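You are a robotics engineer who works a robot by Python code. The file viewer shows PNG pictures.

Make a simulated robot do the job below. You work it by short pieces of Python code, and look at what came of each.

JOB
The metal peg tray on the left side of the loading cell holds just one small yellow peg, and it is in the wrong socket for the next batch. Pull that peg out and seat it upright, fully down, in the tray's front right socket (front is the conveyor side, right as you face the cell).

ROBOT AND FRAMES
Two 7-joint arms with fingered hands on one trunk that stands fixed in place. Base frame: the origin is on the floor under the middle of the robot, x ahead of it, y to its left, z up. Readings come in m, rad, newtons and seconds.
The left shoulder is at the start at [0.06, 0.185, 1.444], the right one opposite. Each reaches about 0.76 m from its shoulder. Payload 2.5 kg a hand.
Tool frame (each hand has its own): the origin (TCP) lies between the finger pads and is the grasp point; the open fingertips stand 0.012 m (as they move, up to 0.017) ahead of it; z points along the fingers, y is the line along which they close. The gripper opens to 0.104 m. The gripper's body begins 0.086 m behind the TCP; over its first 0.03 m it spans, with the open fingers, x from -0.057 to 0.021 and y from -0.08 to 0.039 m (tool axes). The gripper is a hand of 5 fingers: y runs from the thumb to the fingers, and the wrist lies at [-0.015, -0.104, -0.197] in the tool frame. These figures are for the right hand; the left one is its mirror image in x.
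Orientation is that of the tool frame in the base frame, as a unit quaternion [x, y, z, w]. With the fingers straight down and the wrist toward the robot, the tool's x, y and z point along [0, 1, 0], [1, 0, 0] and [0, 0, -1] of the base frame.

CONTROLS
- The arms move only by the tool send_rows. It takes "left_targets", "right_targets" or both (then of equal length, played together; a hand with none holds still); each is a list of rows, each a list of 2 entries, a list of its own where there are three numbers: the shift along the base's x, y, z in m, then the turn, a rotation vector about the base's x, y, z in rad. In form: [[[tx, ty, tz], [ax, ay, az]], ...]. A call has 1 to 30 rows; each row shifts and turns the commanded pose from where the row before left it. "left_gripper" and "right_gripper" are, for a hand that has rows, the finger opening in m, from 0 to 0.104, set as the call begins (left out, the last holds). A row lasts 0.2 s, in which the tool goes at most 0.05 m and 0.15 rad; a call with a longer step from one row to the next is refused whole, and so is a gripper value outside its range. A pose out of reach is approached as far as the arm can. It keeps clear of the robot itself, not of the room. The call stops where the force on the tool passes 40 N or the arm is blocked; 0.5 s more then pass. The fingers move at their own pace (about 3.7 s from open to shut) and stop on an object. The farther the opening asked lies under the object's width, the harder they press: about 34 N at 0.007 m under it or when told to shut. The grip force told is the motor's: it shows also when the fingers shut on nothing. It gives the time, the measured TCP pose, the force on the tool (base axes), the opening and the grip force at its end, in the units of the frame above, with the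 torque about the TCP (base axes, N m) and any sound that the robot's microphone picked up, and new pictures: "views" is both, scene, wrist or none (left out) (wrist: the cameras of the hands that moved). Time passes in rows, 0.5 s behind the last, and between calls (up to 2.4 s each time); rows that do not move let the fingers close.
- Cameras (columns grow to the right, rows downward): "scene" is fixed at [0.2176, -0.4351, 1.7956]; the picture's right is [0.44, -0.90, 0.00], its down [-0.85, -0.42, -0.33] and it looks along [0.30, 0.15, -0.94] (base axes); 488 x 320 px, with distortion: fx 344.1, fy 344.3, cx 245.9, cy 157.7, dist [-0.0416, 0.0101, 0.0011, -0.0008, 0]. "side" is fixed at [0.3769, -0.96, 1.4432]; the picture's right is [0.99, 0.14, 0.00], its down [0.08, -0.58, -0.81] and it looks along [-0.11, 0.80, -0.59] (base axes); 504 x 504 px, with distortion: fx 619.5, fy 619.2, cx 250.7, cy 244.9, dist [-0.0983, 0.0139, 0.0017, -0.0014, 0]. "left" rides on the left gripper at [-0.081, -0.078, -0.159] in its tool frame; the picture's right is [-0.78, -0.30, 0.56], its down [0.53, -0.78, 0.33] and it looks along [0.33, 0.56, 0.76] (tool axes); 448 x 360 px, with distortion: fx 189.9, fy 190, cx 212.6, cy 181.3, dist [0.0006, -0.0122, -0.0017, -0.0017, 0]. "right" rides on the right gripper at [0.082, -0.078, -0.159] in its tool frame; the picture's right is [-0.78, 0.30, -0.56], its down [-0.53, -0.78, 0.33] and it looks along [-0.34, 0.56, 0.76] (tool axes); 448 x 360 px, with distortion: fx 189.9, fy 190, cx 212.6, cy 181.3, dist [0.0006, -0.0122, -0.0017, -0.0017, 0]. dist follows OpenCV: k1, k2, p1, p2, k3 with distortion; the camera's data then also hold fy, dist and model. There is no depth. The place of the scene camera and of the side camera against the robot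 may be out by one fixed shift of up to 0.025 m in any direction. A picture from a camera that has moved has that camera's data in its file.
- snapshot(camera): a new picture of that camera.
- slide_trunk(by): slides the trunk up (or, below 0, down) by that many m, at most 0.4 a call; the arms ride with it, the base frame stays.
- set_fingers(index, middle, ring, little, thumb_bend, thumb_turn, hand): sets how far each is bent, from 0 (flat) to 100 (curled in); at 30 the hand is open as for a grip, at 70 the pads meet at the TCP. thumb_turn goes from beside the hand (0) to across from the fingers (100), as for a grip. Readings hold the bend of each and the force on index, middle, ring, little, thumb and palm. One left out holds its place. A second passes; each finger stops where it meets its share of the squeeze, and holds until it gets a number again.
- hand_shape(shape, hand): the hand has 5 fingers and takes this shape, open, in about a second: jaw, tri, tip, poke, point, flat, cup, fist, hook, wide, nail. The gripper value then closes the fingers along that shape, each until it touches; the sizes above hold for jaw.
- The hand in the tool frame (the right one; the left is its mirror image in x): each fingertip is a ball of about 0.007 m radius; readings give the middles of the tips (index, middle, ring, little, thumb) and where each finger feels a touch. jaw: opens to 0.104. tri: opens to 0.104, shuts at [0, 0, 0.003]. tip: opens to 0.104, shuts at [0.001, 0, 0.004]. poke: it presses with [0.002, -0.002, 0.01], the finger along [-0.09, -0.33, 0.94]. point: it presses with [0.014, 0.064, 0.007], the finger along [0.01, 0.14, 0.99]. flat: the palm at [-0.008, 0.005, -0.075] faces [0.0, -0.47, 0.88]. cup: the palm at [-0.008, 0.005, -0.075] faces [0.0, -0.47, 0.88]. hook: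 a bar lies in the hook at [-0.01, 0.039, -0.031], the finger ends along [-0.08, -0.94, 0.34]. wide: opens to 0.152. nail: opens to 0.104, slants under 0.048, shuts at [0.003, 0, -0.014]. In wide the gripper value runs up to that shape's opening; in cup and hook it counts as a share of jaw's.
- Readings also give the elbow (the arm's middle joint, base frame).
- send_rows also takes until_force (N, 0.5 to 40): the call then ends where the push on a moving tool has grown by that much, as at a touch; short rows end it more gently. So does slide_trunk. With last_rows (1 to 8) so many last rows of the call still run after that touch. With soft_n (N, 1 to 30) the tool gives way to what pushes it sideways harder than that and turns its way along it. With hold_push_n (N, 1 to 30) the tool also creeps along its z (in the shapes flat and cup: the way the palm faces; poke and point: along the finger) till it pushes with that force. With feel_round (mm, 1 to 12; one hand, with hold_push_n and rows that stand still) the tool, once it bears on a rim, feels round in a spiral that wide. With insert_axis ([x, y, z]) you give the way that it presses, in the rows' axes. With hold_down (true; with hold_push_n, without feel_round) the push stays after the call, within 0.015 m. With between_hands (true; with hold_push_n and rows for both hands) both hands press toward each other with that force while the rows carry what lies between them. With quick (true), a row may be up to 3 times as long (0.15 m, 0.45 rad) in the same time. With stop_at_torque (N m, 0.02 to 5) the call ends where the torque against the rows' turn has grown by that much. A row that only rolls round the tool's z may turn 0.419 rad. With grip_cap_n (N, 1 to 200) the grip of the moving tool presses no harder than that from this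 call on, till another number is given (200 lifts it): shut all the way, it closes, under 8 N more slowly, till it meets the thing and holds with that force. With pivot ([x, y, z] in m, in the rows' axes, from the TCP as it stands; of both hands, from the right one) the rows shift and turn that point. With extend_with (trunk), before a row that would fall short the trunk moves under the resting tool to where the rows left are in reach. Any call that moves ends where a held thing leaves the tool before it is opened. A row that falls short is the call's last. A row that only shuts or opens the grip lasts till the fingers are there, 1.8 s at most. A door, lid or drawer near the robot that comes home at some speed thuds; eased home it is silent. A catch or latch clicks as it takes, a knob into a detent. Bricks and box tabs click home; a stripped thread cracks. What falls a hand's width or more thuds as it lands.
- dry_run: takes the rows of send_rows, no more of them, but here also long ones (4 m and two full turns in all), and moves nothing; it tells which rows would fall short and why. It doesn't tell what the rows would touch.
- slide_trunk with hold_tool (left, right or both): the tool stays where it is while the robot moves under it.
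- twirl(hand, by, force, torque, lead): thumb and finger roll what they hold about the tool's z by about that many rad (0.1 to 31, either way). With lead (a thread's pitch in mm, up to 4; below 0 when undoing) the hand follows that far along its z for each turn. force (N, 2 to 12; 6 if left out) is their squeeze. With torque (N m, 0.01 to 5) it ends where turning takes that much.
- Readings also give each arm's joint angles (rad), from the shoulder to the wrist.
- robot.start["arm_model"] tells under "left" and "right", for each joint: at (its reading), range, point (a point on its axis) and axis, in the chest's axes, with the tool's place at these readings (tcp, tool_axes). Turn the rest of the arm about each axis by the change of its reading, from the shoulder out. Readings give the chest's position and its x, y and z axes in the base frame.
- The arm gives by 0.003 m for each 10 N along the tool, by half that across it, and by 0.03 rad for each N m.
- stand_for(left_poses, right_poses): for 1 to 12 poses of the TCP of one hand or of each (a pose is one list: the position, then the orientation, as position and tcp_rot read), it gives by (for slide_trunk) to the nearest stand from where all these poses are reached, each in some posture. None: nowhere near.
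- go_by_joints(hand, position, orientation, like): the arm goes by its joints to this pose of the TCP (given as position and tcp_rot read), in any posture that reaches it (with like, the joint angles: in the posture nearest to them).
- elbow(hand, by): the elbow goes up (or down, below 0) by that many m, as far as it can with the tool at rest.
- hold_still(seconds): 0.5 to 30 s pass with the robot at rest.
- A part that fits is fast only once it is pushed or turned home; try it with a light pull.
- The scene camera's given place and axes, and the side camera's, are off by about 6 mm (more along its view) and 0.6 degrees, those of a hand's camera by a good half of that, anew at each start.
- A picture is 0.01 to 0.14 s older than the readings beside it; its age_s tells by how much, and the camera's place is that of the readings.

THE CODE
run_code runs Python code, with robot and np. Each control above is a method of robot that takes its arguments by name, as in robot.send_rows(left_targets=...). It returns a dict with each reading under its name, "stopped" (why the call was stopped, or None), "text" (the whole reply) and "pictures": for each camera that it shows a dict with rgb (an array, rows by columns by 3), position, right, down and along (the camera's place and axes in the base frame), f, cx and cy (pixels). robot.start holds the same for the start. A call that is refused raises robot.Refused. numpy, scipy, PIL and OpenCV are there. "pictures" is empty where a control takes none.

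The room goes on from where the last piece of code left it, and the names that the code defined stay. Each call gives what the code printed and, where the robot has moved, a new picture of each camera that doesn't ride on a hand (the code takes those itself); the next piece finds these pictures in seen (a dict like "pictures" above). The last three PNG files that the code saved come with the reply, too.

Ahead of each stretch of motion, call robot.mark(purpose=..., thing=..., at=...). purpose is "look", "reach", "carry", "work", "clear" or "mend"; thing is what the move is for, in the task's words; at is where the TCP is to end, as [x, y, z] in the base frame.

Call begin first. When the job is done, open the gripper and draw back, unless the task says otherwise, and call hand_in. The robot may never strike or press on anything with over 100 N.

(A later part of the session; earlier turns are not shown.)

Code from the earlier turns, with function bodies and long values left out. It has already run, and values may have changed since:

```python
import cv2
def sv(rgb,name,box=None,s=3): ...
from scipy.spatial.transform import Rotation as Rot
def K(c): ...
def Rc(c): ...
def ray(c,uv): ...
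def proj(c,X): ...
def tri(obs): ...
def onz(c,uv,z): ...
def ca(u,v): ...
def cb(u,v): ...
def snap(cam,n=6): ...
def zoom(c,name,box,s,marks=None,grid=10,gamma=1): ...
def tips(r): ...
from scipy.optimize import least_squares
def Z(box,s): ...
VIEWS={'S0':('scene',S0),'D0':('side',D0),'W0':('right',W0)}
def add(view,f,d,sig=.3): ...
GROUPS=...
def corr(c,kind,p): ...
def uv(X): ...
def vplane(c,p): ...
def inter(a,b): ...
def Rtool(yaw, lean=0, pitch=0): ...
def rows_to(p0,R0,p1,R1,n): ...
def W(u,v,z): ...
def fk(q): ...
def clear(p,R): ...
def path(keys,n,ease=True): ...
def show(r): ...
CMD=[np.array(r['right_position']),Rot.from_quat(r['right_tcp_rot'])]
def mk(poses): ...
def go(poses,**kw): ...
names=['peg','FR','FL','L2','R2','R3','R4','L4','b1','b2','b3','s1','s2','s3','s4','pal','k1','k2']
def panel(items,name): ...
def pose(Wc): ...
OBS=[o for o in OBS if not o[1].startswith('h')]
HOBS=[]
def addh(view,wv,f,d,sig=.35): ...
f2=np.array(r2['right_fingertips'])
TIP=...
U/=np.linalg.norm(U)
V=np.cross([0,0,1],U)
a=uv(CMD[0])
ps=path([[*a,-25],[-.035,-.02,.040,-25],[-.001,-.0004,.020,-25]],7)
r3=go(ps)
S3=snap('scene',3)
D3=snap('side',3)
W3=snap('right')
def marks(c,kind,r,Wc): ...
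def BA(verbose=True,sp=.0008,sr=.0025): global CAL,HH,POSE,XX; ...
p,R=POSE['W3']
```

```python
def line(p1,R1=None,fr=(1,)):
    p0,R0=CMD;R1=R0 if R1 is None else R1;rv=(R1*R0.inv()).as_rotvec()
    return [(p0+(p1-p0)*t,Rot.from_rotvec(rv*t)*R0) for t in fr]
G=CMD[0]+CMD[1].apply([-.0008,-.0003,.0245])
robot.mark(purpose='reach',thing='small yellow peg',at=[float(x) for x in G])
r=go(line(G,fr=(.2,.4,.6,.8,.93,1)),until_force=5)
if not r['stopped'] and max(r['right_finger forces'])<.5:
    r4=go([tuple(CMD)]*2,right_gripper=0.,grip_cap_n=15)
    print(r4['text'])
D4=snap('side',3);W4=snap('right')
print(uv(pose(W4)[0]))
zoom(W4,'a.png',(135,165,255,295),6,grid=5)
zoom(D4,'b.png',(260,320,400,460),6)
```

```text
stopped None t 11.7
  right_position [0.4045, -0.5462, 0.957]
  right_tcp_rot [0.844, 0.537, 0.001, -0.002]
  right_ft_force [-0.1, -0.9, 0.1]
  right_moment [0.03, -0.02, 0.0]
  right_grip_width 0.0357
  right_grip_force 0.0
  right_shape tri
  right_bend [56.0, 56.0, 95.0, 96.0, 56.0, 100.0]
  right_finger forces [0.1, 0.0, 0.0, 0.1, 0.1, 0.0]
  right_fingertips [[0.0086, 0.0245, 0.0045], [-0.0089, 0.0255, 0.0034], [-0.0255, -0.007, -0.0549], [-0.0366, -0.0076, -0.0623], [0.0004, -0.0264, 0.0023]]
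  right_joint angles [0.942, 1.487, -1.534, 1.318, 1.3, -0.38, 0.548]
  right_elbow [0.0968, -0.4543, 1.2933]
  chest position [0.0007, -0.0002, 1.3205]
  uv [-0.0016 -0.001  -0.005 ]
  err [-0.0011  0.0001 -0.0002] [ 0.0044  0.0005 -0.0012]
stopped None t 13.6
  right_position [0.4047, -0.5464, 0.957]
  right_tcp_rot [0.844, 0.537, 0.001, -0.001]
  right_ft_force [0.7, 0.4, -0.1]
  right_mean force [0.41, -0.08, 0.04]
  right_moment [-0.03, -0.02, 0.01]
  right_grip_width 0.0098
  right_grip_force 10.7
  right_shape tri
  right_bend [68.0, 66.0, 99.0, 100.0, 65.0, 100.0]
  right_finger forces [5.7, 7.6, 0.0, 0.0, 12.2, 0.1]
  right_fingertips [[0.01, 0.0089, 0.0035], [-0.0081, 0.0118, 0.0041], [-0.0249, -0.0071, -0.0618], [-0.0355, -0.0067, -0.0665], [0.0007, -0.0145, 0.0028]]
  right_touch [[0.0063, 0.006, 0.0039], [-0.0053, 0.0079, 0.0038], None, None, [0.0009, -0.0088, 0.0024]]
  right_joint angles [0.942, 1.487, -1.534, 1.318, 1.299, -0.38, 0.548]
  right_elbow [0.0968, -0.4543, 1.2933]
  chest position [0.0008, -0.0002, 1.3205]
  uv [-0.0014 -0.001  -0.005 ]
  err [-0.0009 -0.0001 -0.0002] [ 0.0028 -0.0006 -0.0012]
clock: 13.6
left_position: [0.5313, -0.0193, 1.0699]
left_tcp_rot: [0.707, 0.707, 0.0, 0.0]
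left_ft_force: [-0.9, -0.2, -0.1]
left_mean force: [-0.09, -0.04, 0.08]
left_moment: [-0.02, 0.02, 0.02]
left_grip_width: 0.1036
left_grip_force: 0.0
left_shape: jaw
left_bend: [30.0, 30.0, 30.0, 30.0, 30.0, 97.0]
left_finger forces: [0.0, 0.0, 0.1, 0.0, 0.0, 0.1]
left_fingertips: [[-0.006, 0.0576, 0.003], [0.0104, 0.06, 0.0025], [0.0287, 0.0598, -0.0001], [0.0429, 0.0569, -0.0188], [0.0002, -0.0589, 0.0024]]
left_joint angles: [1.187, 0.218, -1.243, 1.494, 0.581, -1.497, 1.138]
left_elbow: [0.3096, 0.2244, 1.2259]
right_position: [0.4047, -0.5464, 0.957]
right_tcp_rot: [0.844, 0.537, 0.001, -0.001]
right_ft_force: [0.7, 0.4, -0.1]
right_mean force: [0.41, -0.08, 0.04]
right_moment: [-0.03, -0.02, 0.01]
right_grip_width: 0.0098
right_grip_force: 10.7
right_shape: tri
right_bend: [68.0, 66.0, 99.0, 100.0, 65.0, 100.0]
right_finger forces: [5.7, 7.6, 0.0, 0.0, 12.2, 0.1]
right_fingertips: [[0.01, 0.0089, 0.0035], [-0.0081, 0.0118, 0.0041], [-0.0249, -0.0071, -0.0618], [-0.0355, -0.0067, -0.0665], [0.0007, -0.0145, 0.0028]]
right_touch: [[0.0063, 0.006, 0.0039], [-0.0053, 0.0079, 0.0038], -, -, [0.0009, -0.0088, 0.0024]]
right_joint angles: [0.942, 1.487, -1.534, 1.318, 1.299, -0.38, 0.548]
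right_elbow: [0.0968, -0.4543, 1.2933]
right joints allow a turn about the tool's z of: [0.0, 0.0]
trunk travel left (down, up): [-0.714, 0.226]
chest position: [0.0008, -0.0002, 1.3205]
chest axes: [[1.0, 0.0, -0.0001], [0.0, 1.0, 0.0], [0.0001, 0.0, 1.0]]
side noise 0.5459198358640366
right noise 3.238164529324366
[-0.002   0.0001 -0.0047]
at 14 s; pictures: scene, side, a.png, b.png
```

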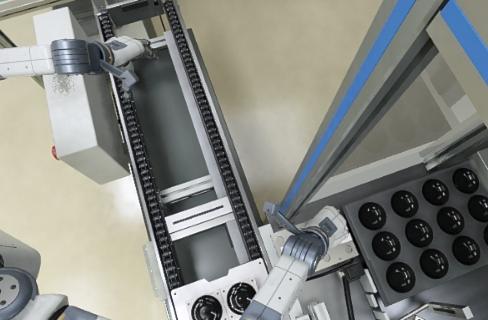

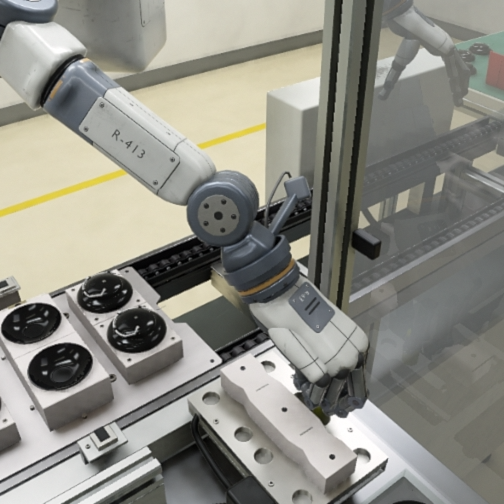

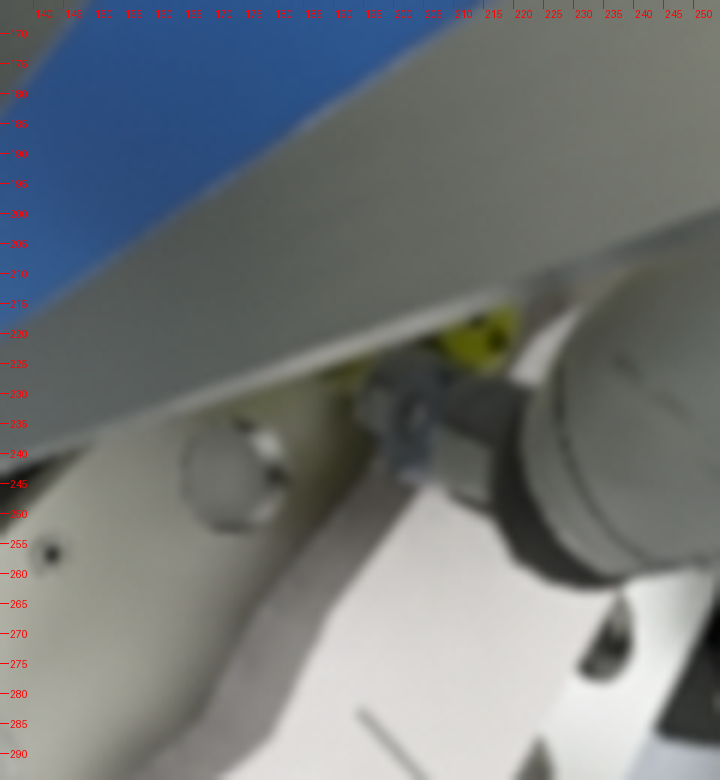

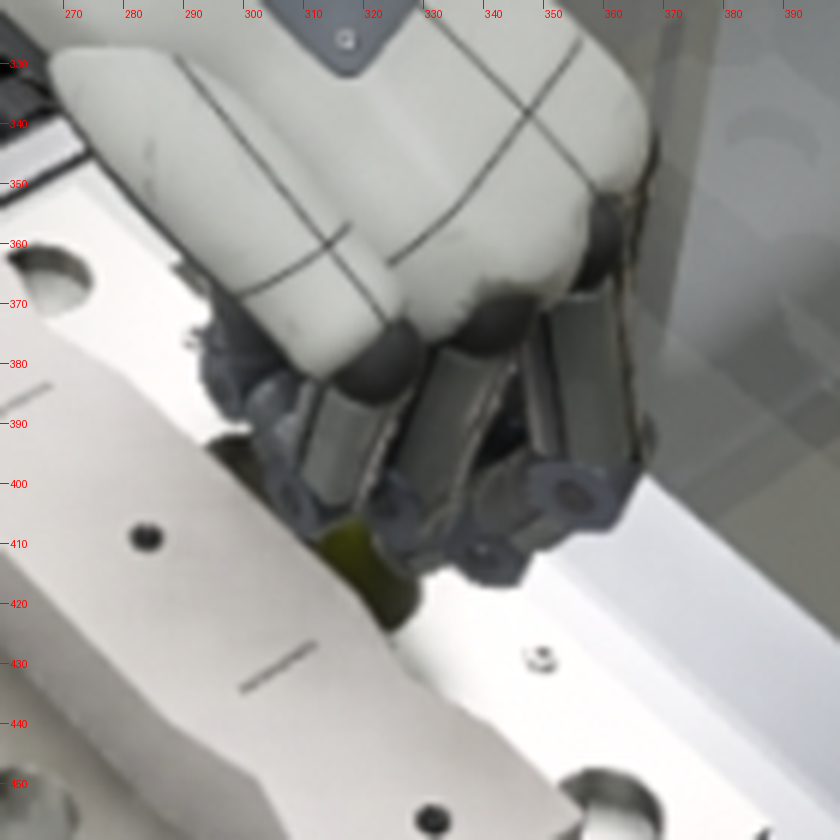

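```python
L=CMD[0]+[0,0,.048]
robot.mark(purpose='work',thing='small yellow peg',at=[float(x) for x in L])
r5=go(line(L,fr=np.array([2,5,8,12,19,28,37,44,48])/48),until_force=20)
D5=snap('side',3);W5=snap('right')
print(uv(pose(W5)[0]))
zoom(W5,'a.png',(135,165,255,295),6,grid=5)
zoom(D5,'b.png',(260,300,400,440),7)
```

```text
stopped None t 16.4
  right_position [0.4063, -0.5464, 1.0049]
  right_tcp_rot [0.844, 0.537, 0.001, -0.001]
  right_ft_force [-0.3, -0.5, -0.7]
  right_moment [0.0, -0.01, 0.01]
  right_grip_width 0.0101
  right_grip_force 12.2
  right_shape tri
  right_bend [67.0, 66.0, 100.0, 100.0, 65.0, 100.0]
  right_finger forces [6.1, 7.1, 0.0, 0.0, 11.1, 0.0]
  right_fingertips [[0.0087, 0.01, 0.0041], [-0.009, 0.0125, 0.0035], [-0.0251, -0.0039, -0.0656], [-0.0372, -0.0058, -0.0702], [-0.0004, -0.0139, 0.0032]]
  right_touch [[0.0048, 0.0074, 0.0036], [-0.0071, 0.0073, 0.0038], None, None, [0.0003, -0.0093, 0.0016]]
  right_joint angles [1.005, 1.578, -1.452, 1.421, 1.333, -0.522, 0.489]
  right_elbow [0.0775, -0.4551, 1.3126]
  chest position [0.0007, -0.0002, 1.3205]
  uv [-0.0002  0.0001  0.0429]
  err [ 0.0007 -0.0001 -0.0003] [ 0.0028 -0.0006 -0.0012]
side noise 0.54513143716073
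right noise 3.6554258672666644
[-0.0015  0.0012  0.0436]
at 16 s; pictures: scene, side, a.png, b.png
```

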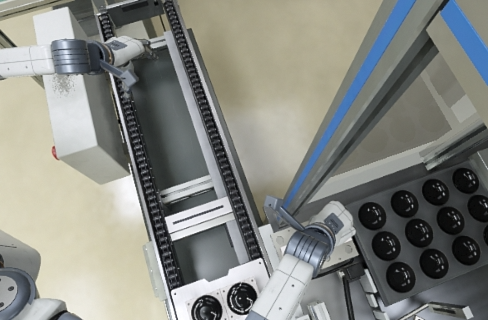

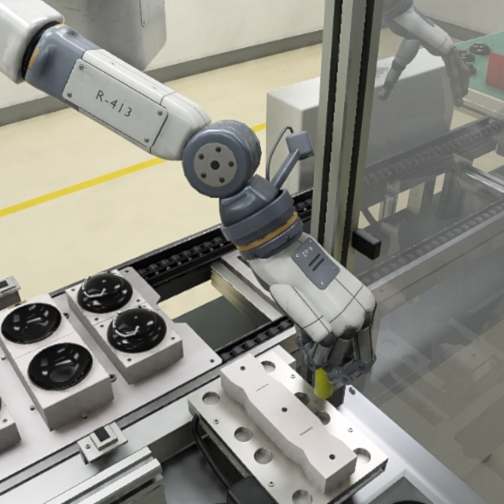

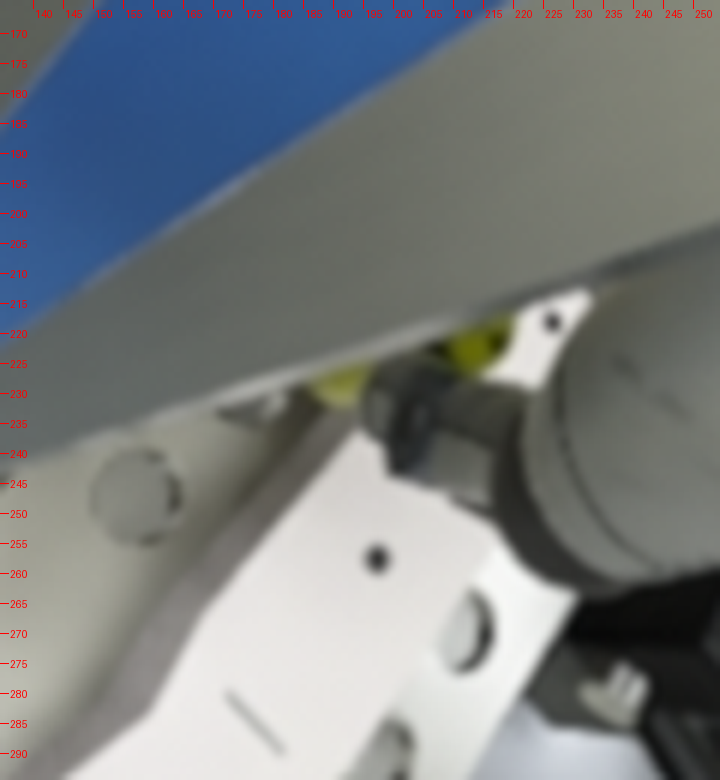

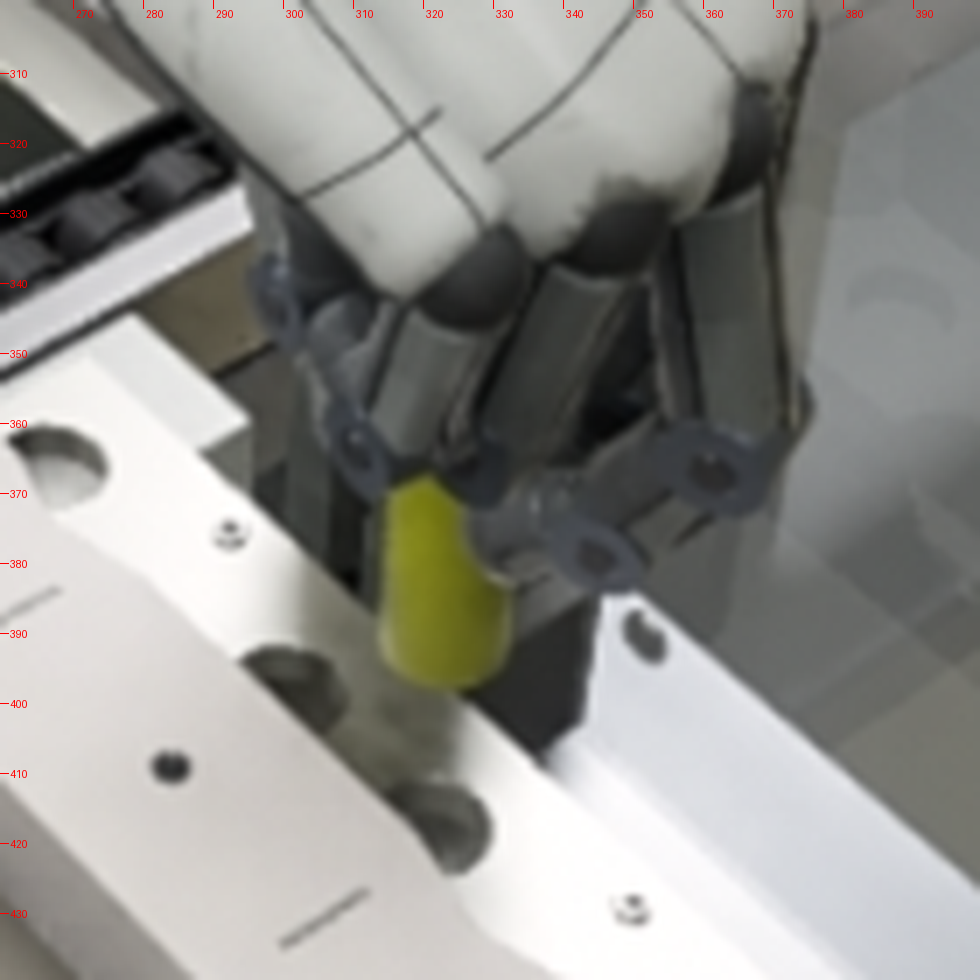

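```python
a=uv(CMD[0]);t=uv(XX['FR']);print(t)
Rt=Rtool(-55);off=Rt.apply([-.001,0,0]);tu,tv=t[0]-off@U,t[1]-off@V
keys=np.array([[*a,-25],[-.045,-.037,.0445,-36],[tu+.006,tv+.003,.041,-53],[tu,tv-.0005,.028,-55],[tu,tv,.010,-55]])
ps=path(keys,14)
for x in ps: print(uv(x[0]),clear(*x)[0])
d=robot.dry_run(right_targets=mk(ps))['text'];print(d)
robot.mark(purpose='carry',thing='small yellow peg',at=[float(x) for x in W(tu,tv,-.005)])
if 'every row is in reach' in d:
    r6=go(ps)
    D6=snap('side',3);W6=snap('right',8);S6=snap('scene',3)
    print(uv(pose(W6)[0]))
    zoom(W6,'a.png',(145,175,245,275),10,grid=5)
    zoom(D6,'b.png',(160,300,290,440),7)
    zoom(W6,'c.png',(0,0,448,360),3,marks(W6,'right',r6,W6),grid=20)
```

```text
[-0.0928 -0.0769 -0.0407]
[-0.005  -0.0038  0.0435] 0.02
[-0.011  -0.0087  0.0439] 0.022
[-0.0184 -0.0148  0.0442] 0.026
[-0.027  -0.0219  0.0444] 0.03
[-0.0364 -0.0298  0.0445] 0.036
[-0.0464 -0.0382  0.0445] 0.043
[-0.0573 -0.0479  0.0443] 0.053
[-0.0685 -0.058   0.0437] 0.065
[-0.0785 -0.0667  0.0426] 0.071
[-0.086  -0.0725  0.0412] 0.074
[-0.0917 -0.0759  0.0331] 0.077
[-0.0926 -0.0764  0.0234] 0.078
[-0.0926 -0.0762  0.0157] 0.078
[-0.0926 -0.0759  0.01  ] 0.078
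every row is in reach
right fingertips at the last pose, as now bent (base frame): [[0.301, -0.538, 0.968], [0.287, -0.55, 0.968], [0.265, -0.546, 1.038], [0.254, -0.551, 1.042], [0.28, -0.523, 0.969]]
stopped None t 19.5
  right_position [0.2876, -0.535, 0.972]
  right_tcp_rot [0.953, 0.303, -0.001, -0.001]
  right_ft_force [0.4, -0.3, 0.2]
  right_moment [0.01, 0.01, 0.01]
  right_grip_width 0.0101
  right_grip_force 11.7
  right_shape tri
  right_bend [67.0, 66.0, 100.0, 100.0, 65.0, 100.0]
  right_finger forces [6.1, 7.0, 0.0, 0.0, 11.0, 0.1]
  right_fingertips [[0.0087, 0.01, 0.0041], [-0.009, 0.0125, 0.0035], [-0.0251, -0.0039, -0.0656], [-0.0372, -0.0058, -0.0702], [-0.0004, -0.0139, 0.0032]]
  right_touch [[0.0051, 0.0066, 0.0038], [-0.007, 0.0079, 0.0042], None, None, [-0.0005, -0.0083, 0.0025]]
  right_joint angles [1.056, 1.817, -1.768, 1.862, 0.583, -0.716, 1.677]
  right_elbow [0.016, -0.4527, 1.3377]
  chest position [0.0007, -0.0002, 1.3203]
  uv [-0.0923 -0.0756  0.01  ]
  err [0.0004 0.     0.    ] [0.0013 0.0025 0.0048]
side noise 0.5453133982599486
right noise 3.6672116477740726
scene noise 0.5372522926866652
[-0.0934 -0.0758  0.011 ]
at 19 s; pictures: scene, side, a.png, b.png, c.png
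```

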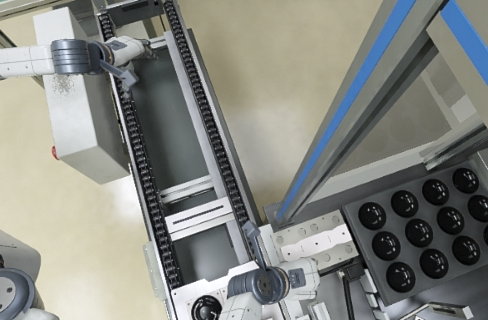

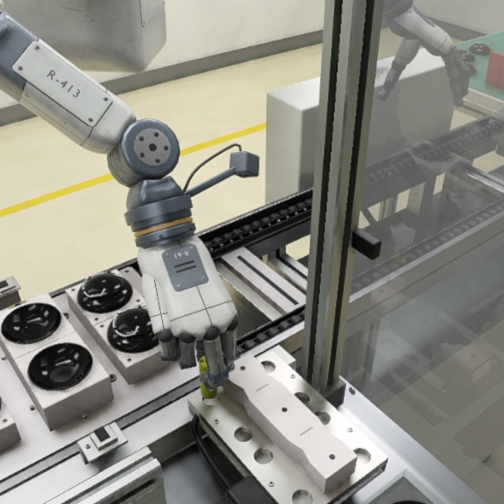

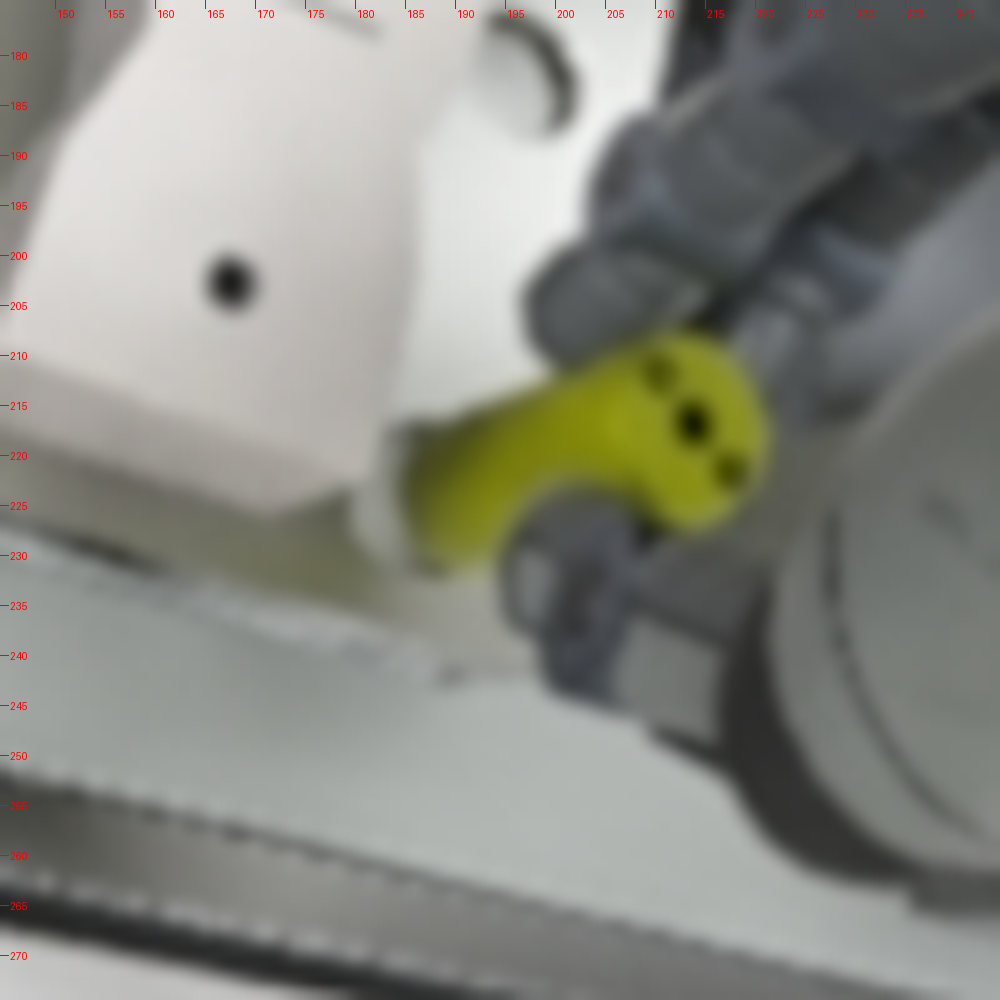

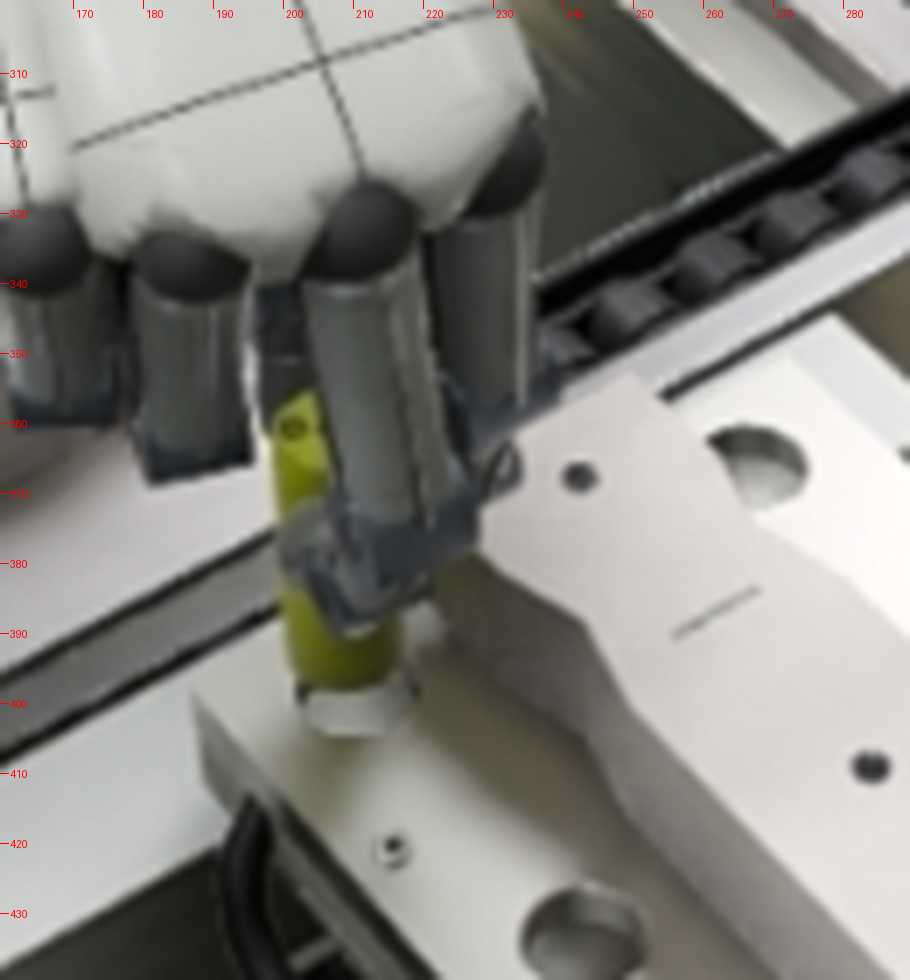

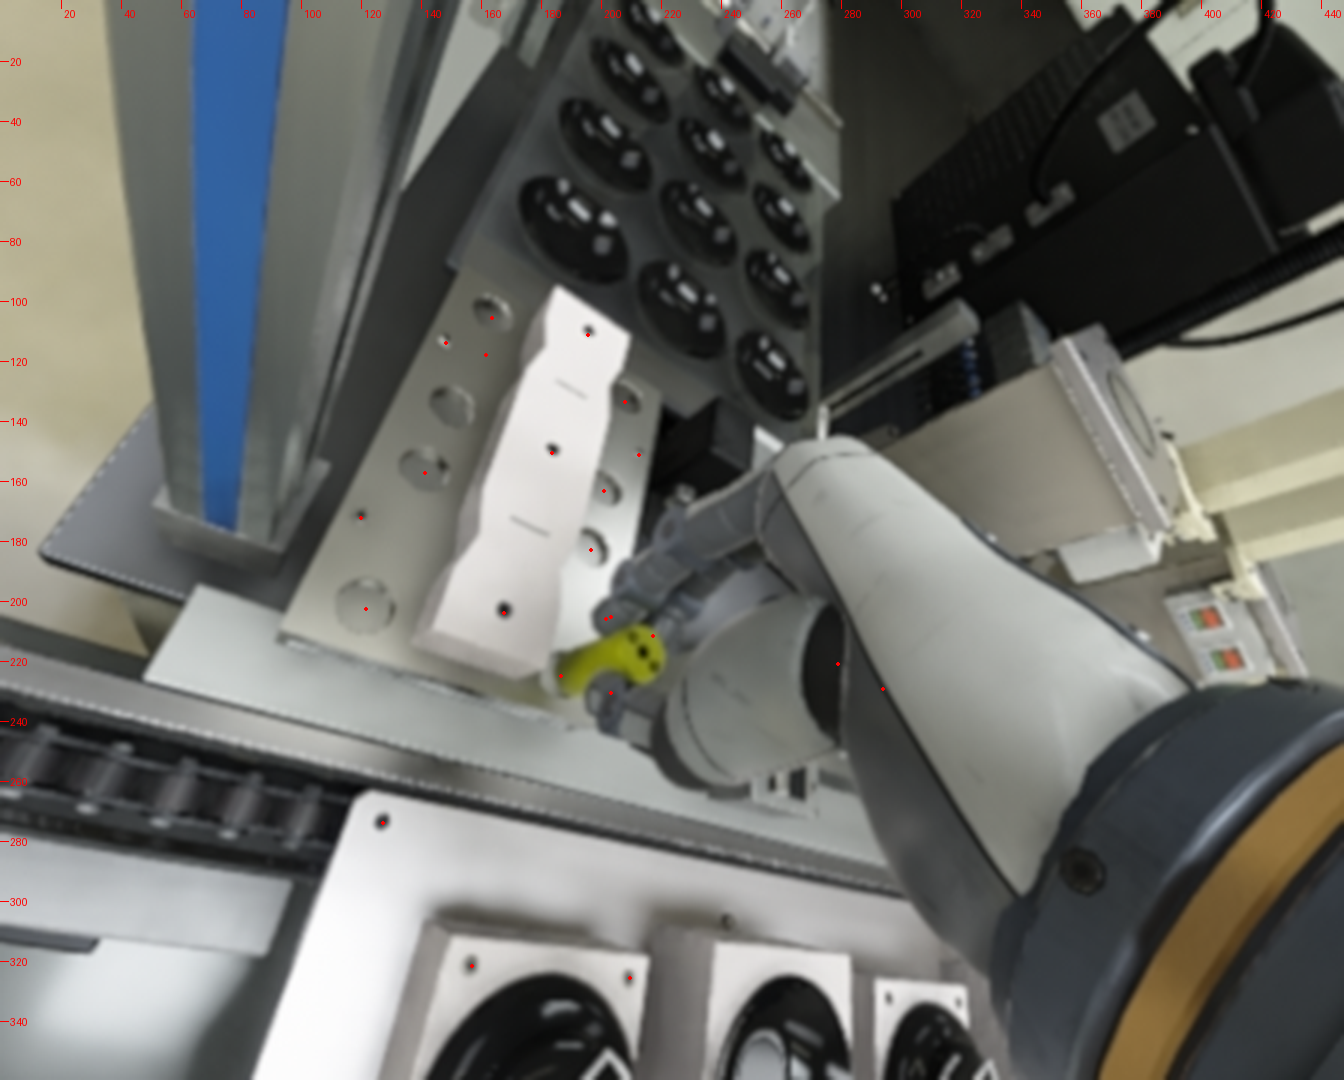

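```python
def blob(c,p,r=3):
    g=c['rgb'].astype(float).mean(2);u,v=p
    for i in range(3):
        iu,iv=int(round(u)),int(round(v));w=g[iv-r:iv+r+1,iu-r:iu+r+1];bg=np.median(np.r_[w[0],w[-1],w[:,0],w[:,-1]])
        w=np.clip(bg-w-.25*(bg-w.min()),0,None);yy,xx=np.mgrid[-r:r+1,-r:r+1];u=iu+(w*xx).sum()/w.sum();v=iv+(w*yy).sum()/w.sum()
    return (u,v)
VIEWS['W6']=('right',W6);z3=Z((0,0),3)
add('W6',lambda u,v:blob(W6,z3(u,v),4),dict(b1=(504,610),b2=(552,449),b3=(589,331),pal=(382,821),k1=(471,964),k2=(629,977),s3=(361,515)),.25)
add('W6',z3,dict(FL=(365,605),L2=(424,469),L4=(491,312),R2=(592,547)),.6)
addh('D0','W6',Z((160,300),7),dict(hx=(322,61),hy=(11,95)))
C=BA()
wa=Z((145,175),10);da=Z((160,300),7)
p,R=POSE['W6'];print('true-cmd',(p-CMD[0]).round(4))
def cyl(top,ax,Ln,rad=.0095):
    e1=np.cross(ax,[1,0,0]);e1/=np.linalg.norm(e1);e2=np.cross(ax,e1);t=np.linspace(0,2*np.pi,90)[:,None]
    ring=rad*(np.cos(t)*e1+np.sin(t)*e2);return np.vstack([top+ring,top-ax*Ln+ring])
def sd(c,pts3,ps):
    h=cv2.convexHull((proj(c,pts3)*10).astype(np.float32));return np.array([cv2.pointPolygonTest(h,(q[0]*10,q[1]*10),True)/10 for q in ps])
eW=[wa(*q) for q in [(400,490),(408,535),(420,440),(470,410),(530,385),(450,572),(768,430),(690,333),(700,530)]]
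eD=[da(*q) for q in [(272,440),(276,500),(281,600),(285,650),(310,683),(345,692),(380,682),(402,640)]]
def f(x):
    top=XX['FR']+x[:3]*1e-3;ax=np.array([x[3]*.02,x[4]*.02,1]);ax/=np.linalg.norm(ax);pts3=cyl(top,ax,x[5]*1e-3,x[6]*1e-3)
    return np.r_[(proj(C['W6'],top)[0]-wa(693,424))/.2,sd(C['W6'],pts3,eW)/.5,sd(C['D0'],pts3,eD)/.4,(x[5]-48.2)/.7,(top[2]-p[2]-.005)/.0007,(x[6]-9.5)/.3]
s=least_squares(f,[.1,.1,56,.1,.1,48.2,9.5],jac=lambda x:np.array([(f(x+.03*e)-f(x-.03*e))/.06 for e in np.eye(7)]).T)
x=s.x;print(x.round(2),s.fun.round(1),np.sqrt(np.diag(np.linalg.inv(s.jac.T@s.jac))).round(2))
top=XX['FR']+x[:3]*1e-3;ax=np.array([x[3]*.02,x[4]*.02,1]);ax/=np.linalg.norm(ax);foot=top-ax*x[5]*1e-3
print('foot - socket',(foot-XX['FR']).round(4),'axis',ax.round(3),'top in tool',R.inv().apply(top-p).round(4),'foot in tool',R.inv().apply(foot-p).round(4))
M=np.vstack([cyl(top,ax,x[5]*1e-3)[::3],cyl(XX['FR'],np.array([0,0,1.]),0,.0098)[:90:5]])
zoom(W6,'a.png',(170,195,230,245),16,proj(C['W6'],M),grid=5)
zoom(D6,'b.png',(185,345,240,415),14,proj(C['D0'],M),grid=5)
```

```text
cost 48.6235092228193 cal [ 0.0007  0.0017  0.009   0.0061 -0.0049 -0.0085  0.0014 -0.0026 -0.0061
 -0.003  -0.0051 -0.0014 -0.0003  0.0001  0.0013 -0.001  -0.006   0.0037
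  0.0104 -0.007  -0.0001]
res ('S0', 'W3', 'hy') [-2.3  0.1]
peg [ 0.4064 -0.5466  0.9624]
FR [ 0.2866 -0.5358  0.9219]
b1 [ 0.3182 -0.513   0.9494]
W0 true-read [0.0001 0.0003 0.0001] [ 0.0003 -0.0027 -0.0012]
W1 true-read [ 0.0001 -0.      0.0005] [-0.0002 -0.0016  0.0015]
W2 true-read [-0.0006 -0.0008  0.0001] [-0.0011  0.0018 -0.0004]
W3 true-read [0.0007 0.0008 0.0001] [0.0019 0.0004 0.0001]
W6 true-read [-0.0003 -0.     -0.0007] [0.0003 0.0026 0.0004]
true-cmd [-0.0008  0.0006  0.0003]
[-1.63  0.55 56.91  0.06  1.   47.15  9.14] [-0.2  0.3  0.6  0.2  0.6 -0.1 -0.4  0.2  0.1  0.  -1.6  0.4  0.5  0.
  0.3  0.8  0.1 -0.1  0.4 -1.5  2.1 -1.2] [0.17 0.41 0.48 0.31 0.61 0.51 0.13]
foot - socket [-0.0017 -0.0004  0.0098] axis [0.001 0.02  1.   ] top in tool [-0.0017 -0.0002 -0.0065] foot in tool [-0.0022  0.0007  0.0407]
at 19 s; pictures: a.png, b.png
```

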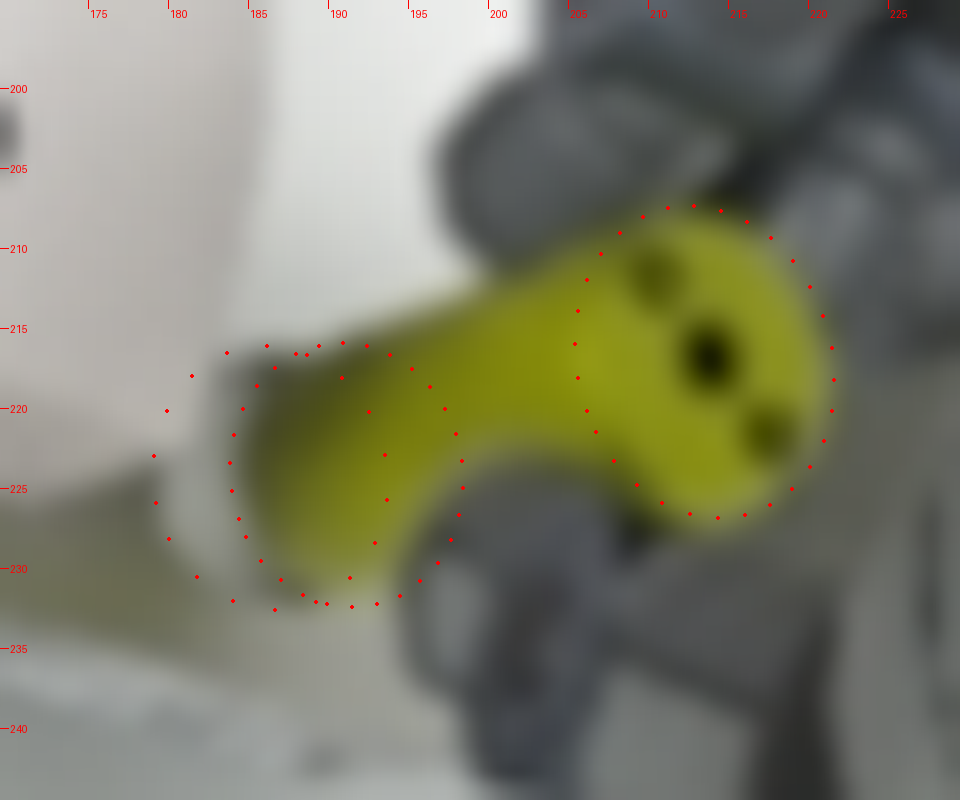

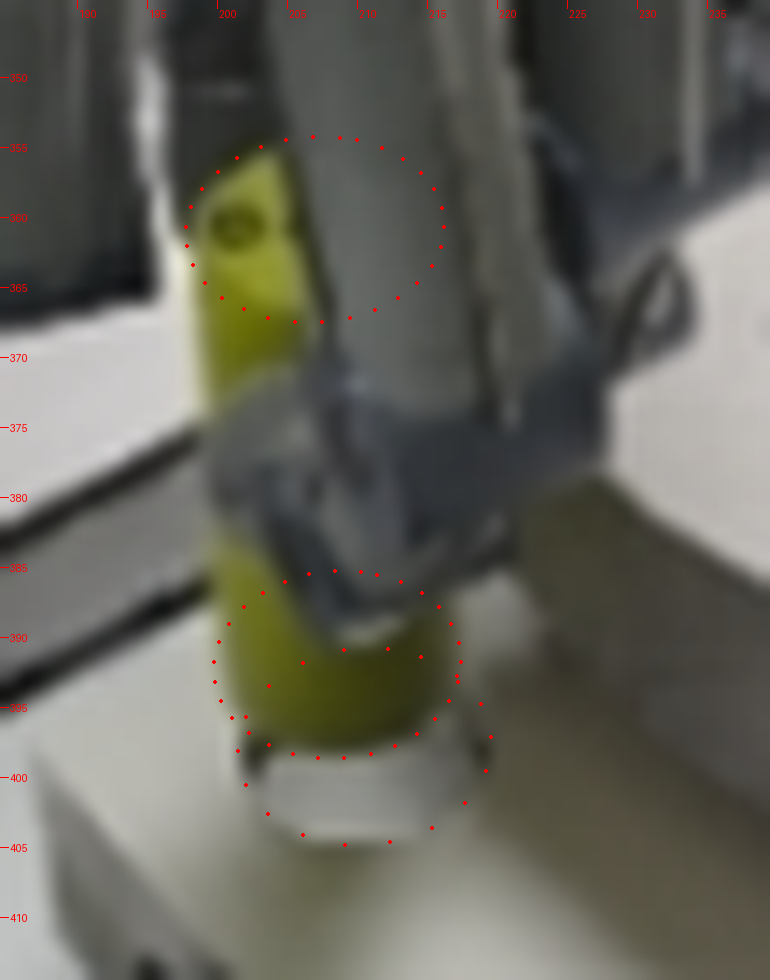

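```python
p0,R0=CMD[0].copy(),CMD[1]
dxy=np.array([.0016,.0002,0])
ps=[(p0+dxy*min(1,z/4)-[0,0,z*1e-3],R0) for z in (2,4,6,8,9.5,11,12.5,14,15,16,17,18,19)]
robot.mark(purpose='carry',thing='small yellow peg',at=[float(x) for x in p0+dxy-[0,0,.016]])
r7=go(ps,until_force=4)
print([l for l in r7['text'].split('\n') if not l.startswith(('left_','right_'))])
D7=snap('side',3);W7=snap('right',8)
print(pose(W7)[0])
M=np.vstack([cyl(XX['FR']+[0,0,.0405],np.array([0,0,1.]),.0405)[::4],XX['FR']+[0,0,.0405]])
zoom(W7,'a.png',(160,190,240,250),12,proj(corr(W7,'right',CAL),np.vstack([M,XX['b1']])),grid=5)
zoom(D7,'b.png',(185,345,240,415),14,proj(C['D0'],M),grid=5)
```

```text
stopped stopped in row 13 (right hand): the force on the tool changed by as much as was asked; the commanded pose now lies on the row's line, as far along as the tool got t 22.7
  right_position [0.2898, -0.5357, 0.9551]
  right_tcp_rot [0.953, 0.303, -0.001, -0.001]
  right_ft_force [-0.4, 0.1, 1.2]
  right_moment [-0.03, -0.01, 0.0]
  right_grip_width 0.0097
  right_grip_force 14.8
  right_shape tri
  right_bend [67.0, 66.0, 100.0, 100.0, 65.0, 100.0]
  right_finger forces [6.2, 7.1, 0.0, 0.1, 13.4, 0.0]
  right_fingertips [[0.0094, 0.0082, 0.0039], [-0.0098, 0.012, 0.004], [-0.0251, -0.0039, -0.0656], [-0.0372, -0.0058, -0.0702], [-0.0001, -0.0129, 0.0027]]
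  right_touch [[0.0048, 0.0061, 0.0045], [-0.0078, 0.0084, 0.0041], None, None, [-0.0005, -0.008, 0.0023]]
  right_joint angles [1.045, 1.768, -1.808, 1.822, 0.525, -0.693, 1.749]
  right_elbow [0.0268, -0.4522, 1.3308]
  chest position [0.0006, -0.0001, 1.3203]
  uv [-0.0903 -0.0746 -0.0073]
  err [ 0.001  -0.0009  0.0021] [0.0013 0.0025 0.0048]
['clock: 22.7', "right joints allow a turn about the tool's z of: [2.618, -2.269]", 'trunk travel left (down, up): [-0.715, 0.225]', 'chest position: [0.0006, -0.0001, 1.3203]', 'chest axes: [[1.0, 0.0, 0.0001], [0.0, 1.0, -0.0001], [-0.0001, 0.0001, 1.0]]', "stopped in row 13 (right hand): the force on the tool changed by as much as was asked; the commanded pose now lies on the row's line, as far along as the tool got"]
side noise 0.5450563992080526
right noise 5.660833862573607
[ 0.28809514 -0.53306232  0.95503086]
at 23 s; pictures: scene, side, a.png, b.png
```

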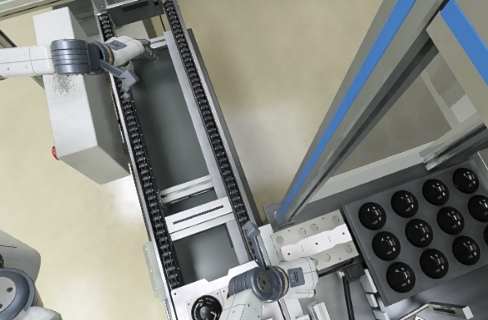

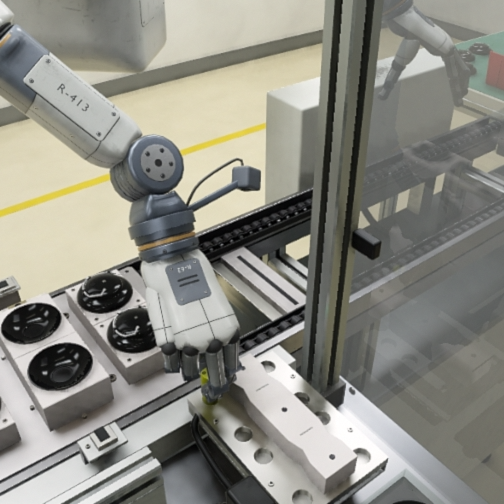

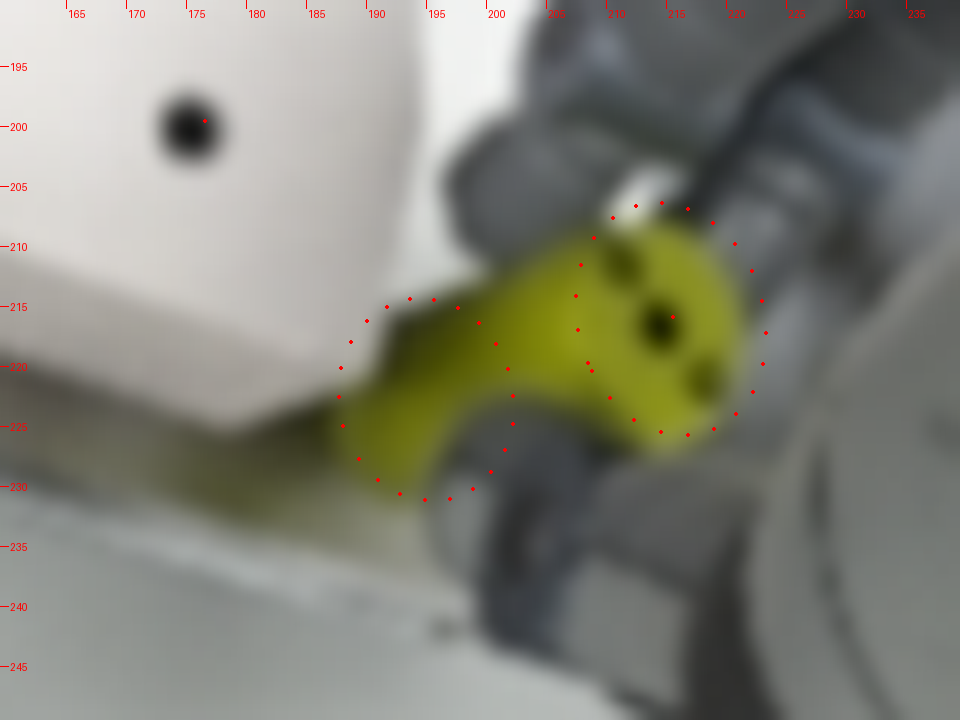

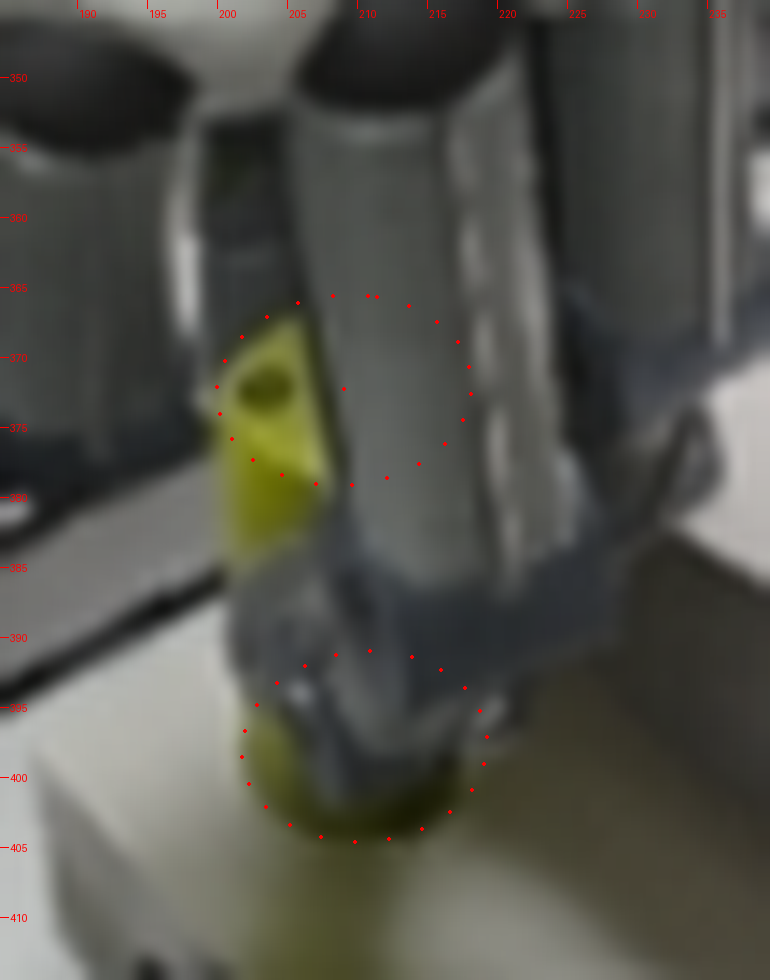

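```python
a=uv(CMD[0]);E=W(-.17,-.06,.12)
robot.mark(purpose='clear',thing='small yellow peg',at=[float(x) for x in E])
r=go([tuple(CMD)],right_gripper=.034)
if r['right_grip_width']>.028 and max(r['right_finger forces'])<.6:
    ps=path([[*a,-55],[a[0],a[1],.03,-55],[a[0]-.02,a[1]+.003,.075,-52],[-.17,-.06,.12,-42]],11)
    print([clear(*x)[0] for x in ps])
    r8=go(ps)
D8=snap('side',3);S8=snap('scene',3);W8=snap('right',6)
T=XX['FR']+[0,0,.0405]
obs=[(C['D0'],blob(D8,proj(C['D0'],T)[0],3)),(C['S0'],blob(S8,proj(C['S0'],T)[0],2))]
X8,e=tri(obs);print('peg top - socket centre',(X8-XX['FR']).round(4),e,'old height',(XX['peg']-XX['FR'])[2].round(4))
zoom(D8,'a.png',(170,330,400,504),5,grid=10)
zoom(S8,'b.png',(250,190,380,310),8,proj(C['S0'],[T]),grid=10)
zoom(W8,'c.png',(100,80,300,240),5,grid=10)
```

```text
stopped None t 24.1
  right_position [0.2899, -0.5357, 0.9548]
  right_tcp_rot [0.953, 0.303, -0.001, -0.001]
  right_ft_force [-0.1, 0.6, -0.6]
  right_mean force [0.08, 0.19, 0.16]
  right_moment [0.01, 0.03, 0.02]
  right_grip_width 0.0349
  right_grip_force 0.0
  right_shape tri
  right_bend [56.0, 57.0, 96.0, 97.0, 56.0, 100.0]
  right_finger forces [0.1, 0.0, 0.1, 0.0, 0.0, 0.0]
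  right_fingertips [[0.0094, 0.0235, 0.0038], [-0.0083, 0.0243, 0.0033], [-0.0247, -0.007, -0.0553], [-0.0366, -0.0079, -0.0637], [0.0001, -0.0248, 0.0033]]
  right_joint angles [1.045, 1.768, -1.808, 1.82, 0.525, -0.693, 1.751]
  right_elbow [0.0268, -0.4522, 1.3308]
  chest position [0.0007, -0.0002, 1.3203]
  uv [-0.0902 -0.0745 -0.0076]
  err [ 0.0001  0.     -0.0003] [0. 0. 0.]
[np.float64(0.075), np.float64(0.075), np.float64(0.075), np.float64(0.079), np.float64(0.083), np.float64(0.083), np.float64(0.08), np.float64(0.077), np.float64(0.072), np.float64(0.069), np.float64(0.069)]
stopped None t 26.7
  right_position [0.2435, -0.4684, 1.0819]
  right_tcp_rot [0.915, 0.404, 0.0, -0.001]
  right_ft_force [0.8, -0.6, 0.0]
  right_moment [0.0, -0.02, -0.02]
  right_grip_width 0.0348
  right_grip_force 0.0
  right_shape tri
  right_bend [56.0, 57.0, 95.0, 96.0, 56.0, 100.0]
  right_finger forces [0.1, 0.0, 0.0, 0.0, 0.0, 0.0]
  right_fingertips [[0.0094, 0.0235, 0.0038], [-0.0083, 0.0243, 0.0033], [-0.0247, -0.007, -0.0553], [-0.0357, -0.0079, -0.0618], [0.0001, -0.0248, 0.0033]]
  right_joint angles [1.171, 2.271, -1.569, 2.327, 0.906, -0.801, 1.171]
  right_elbow [-0.0848, -0.4043, 1.3828]
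  chest position [-0.0014, 0.0015, 1.3187]
  uv [-0.1706 -0.0596  0.1195]
  err [-0.0002  0.0007 -0.0005] [ 0.0018  0.0008 -0.0062]
side noise 0.5452759054096095
scene noise 0.5375502253808567
right noise 1.948116052152923
peg top - socket centre [-0.0014  0.001   0.0389] [np.float64(0.0009975267624053323), np.float64(0.0009975267624053475)] old height 0.0405
at 27 s; pictures: scene, side, a.png, b.png, c.png
```

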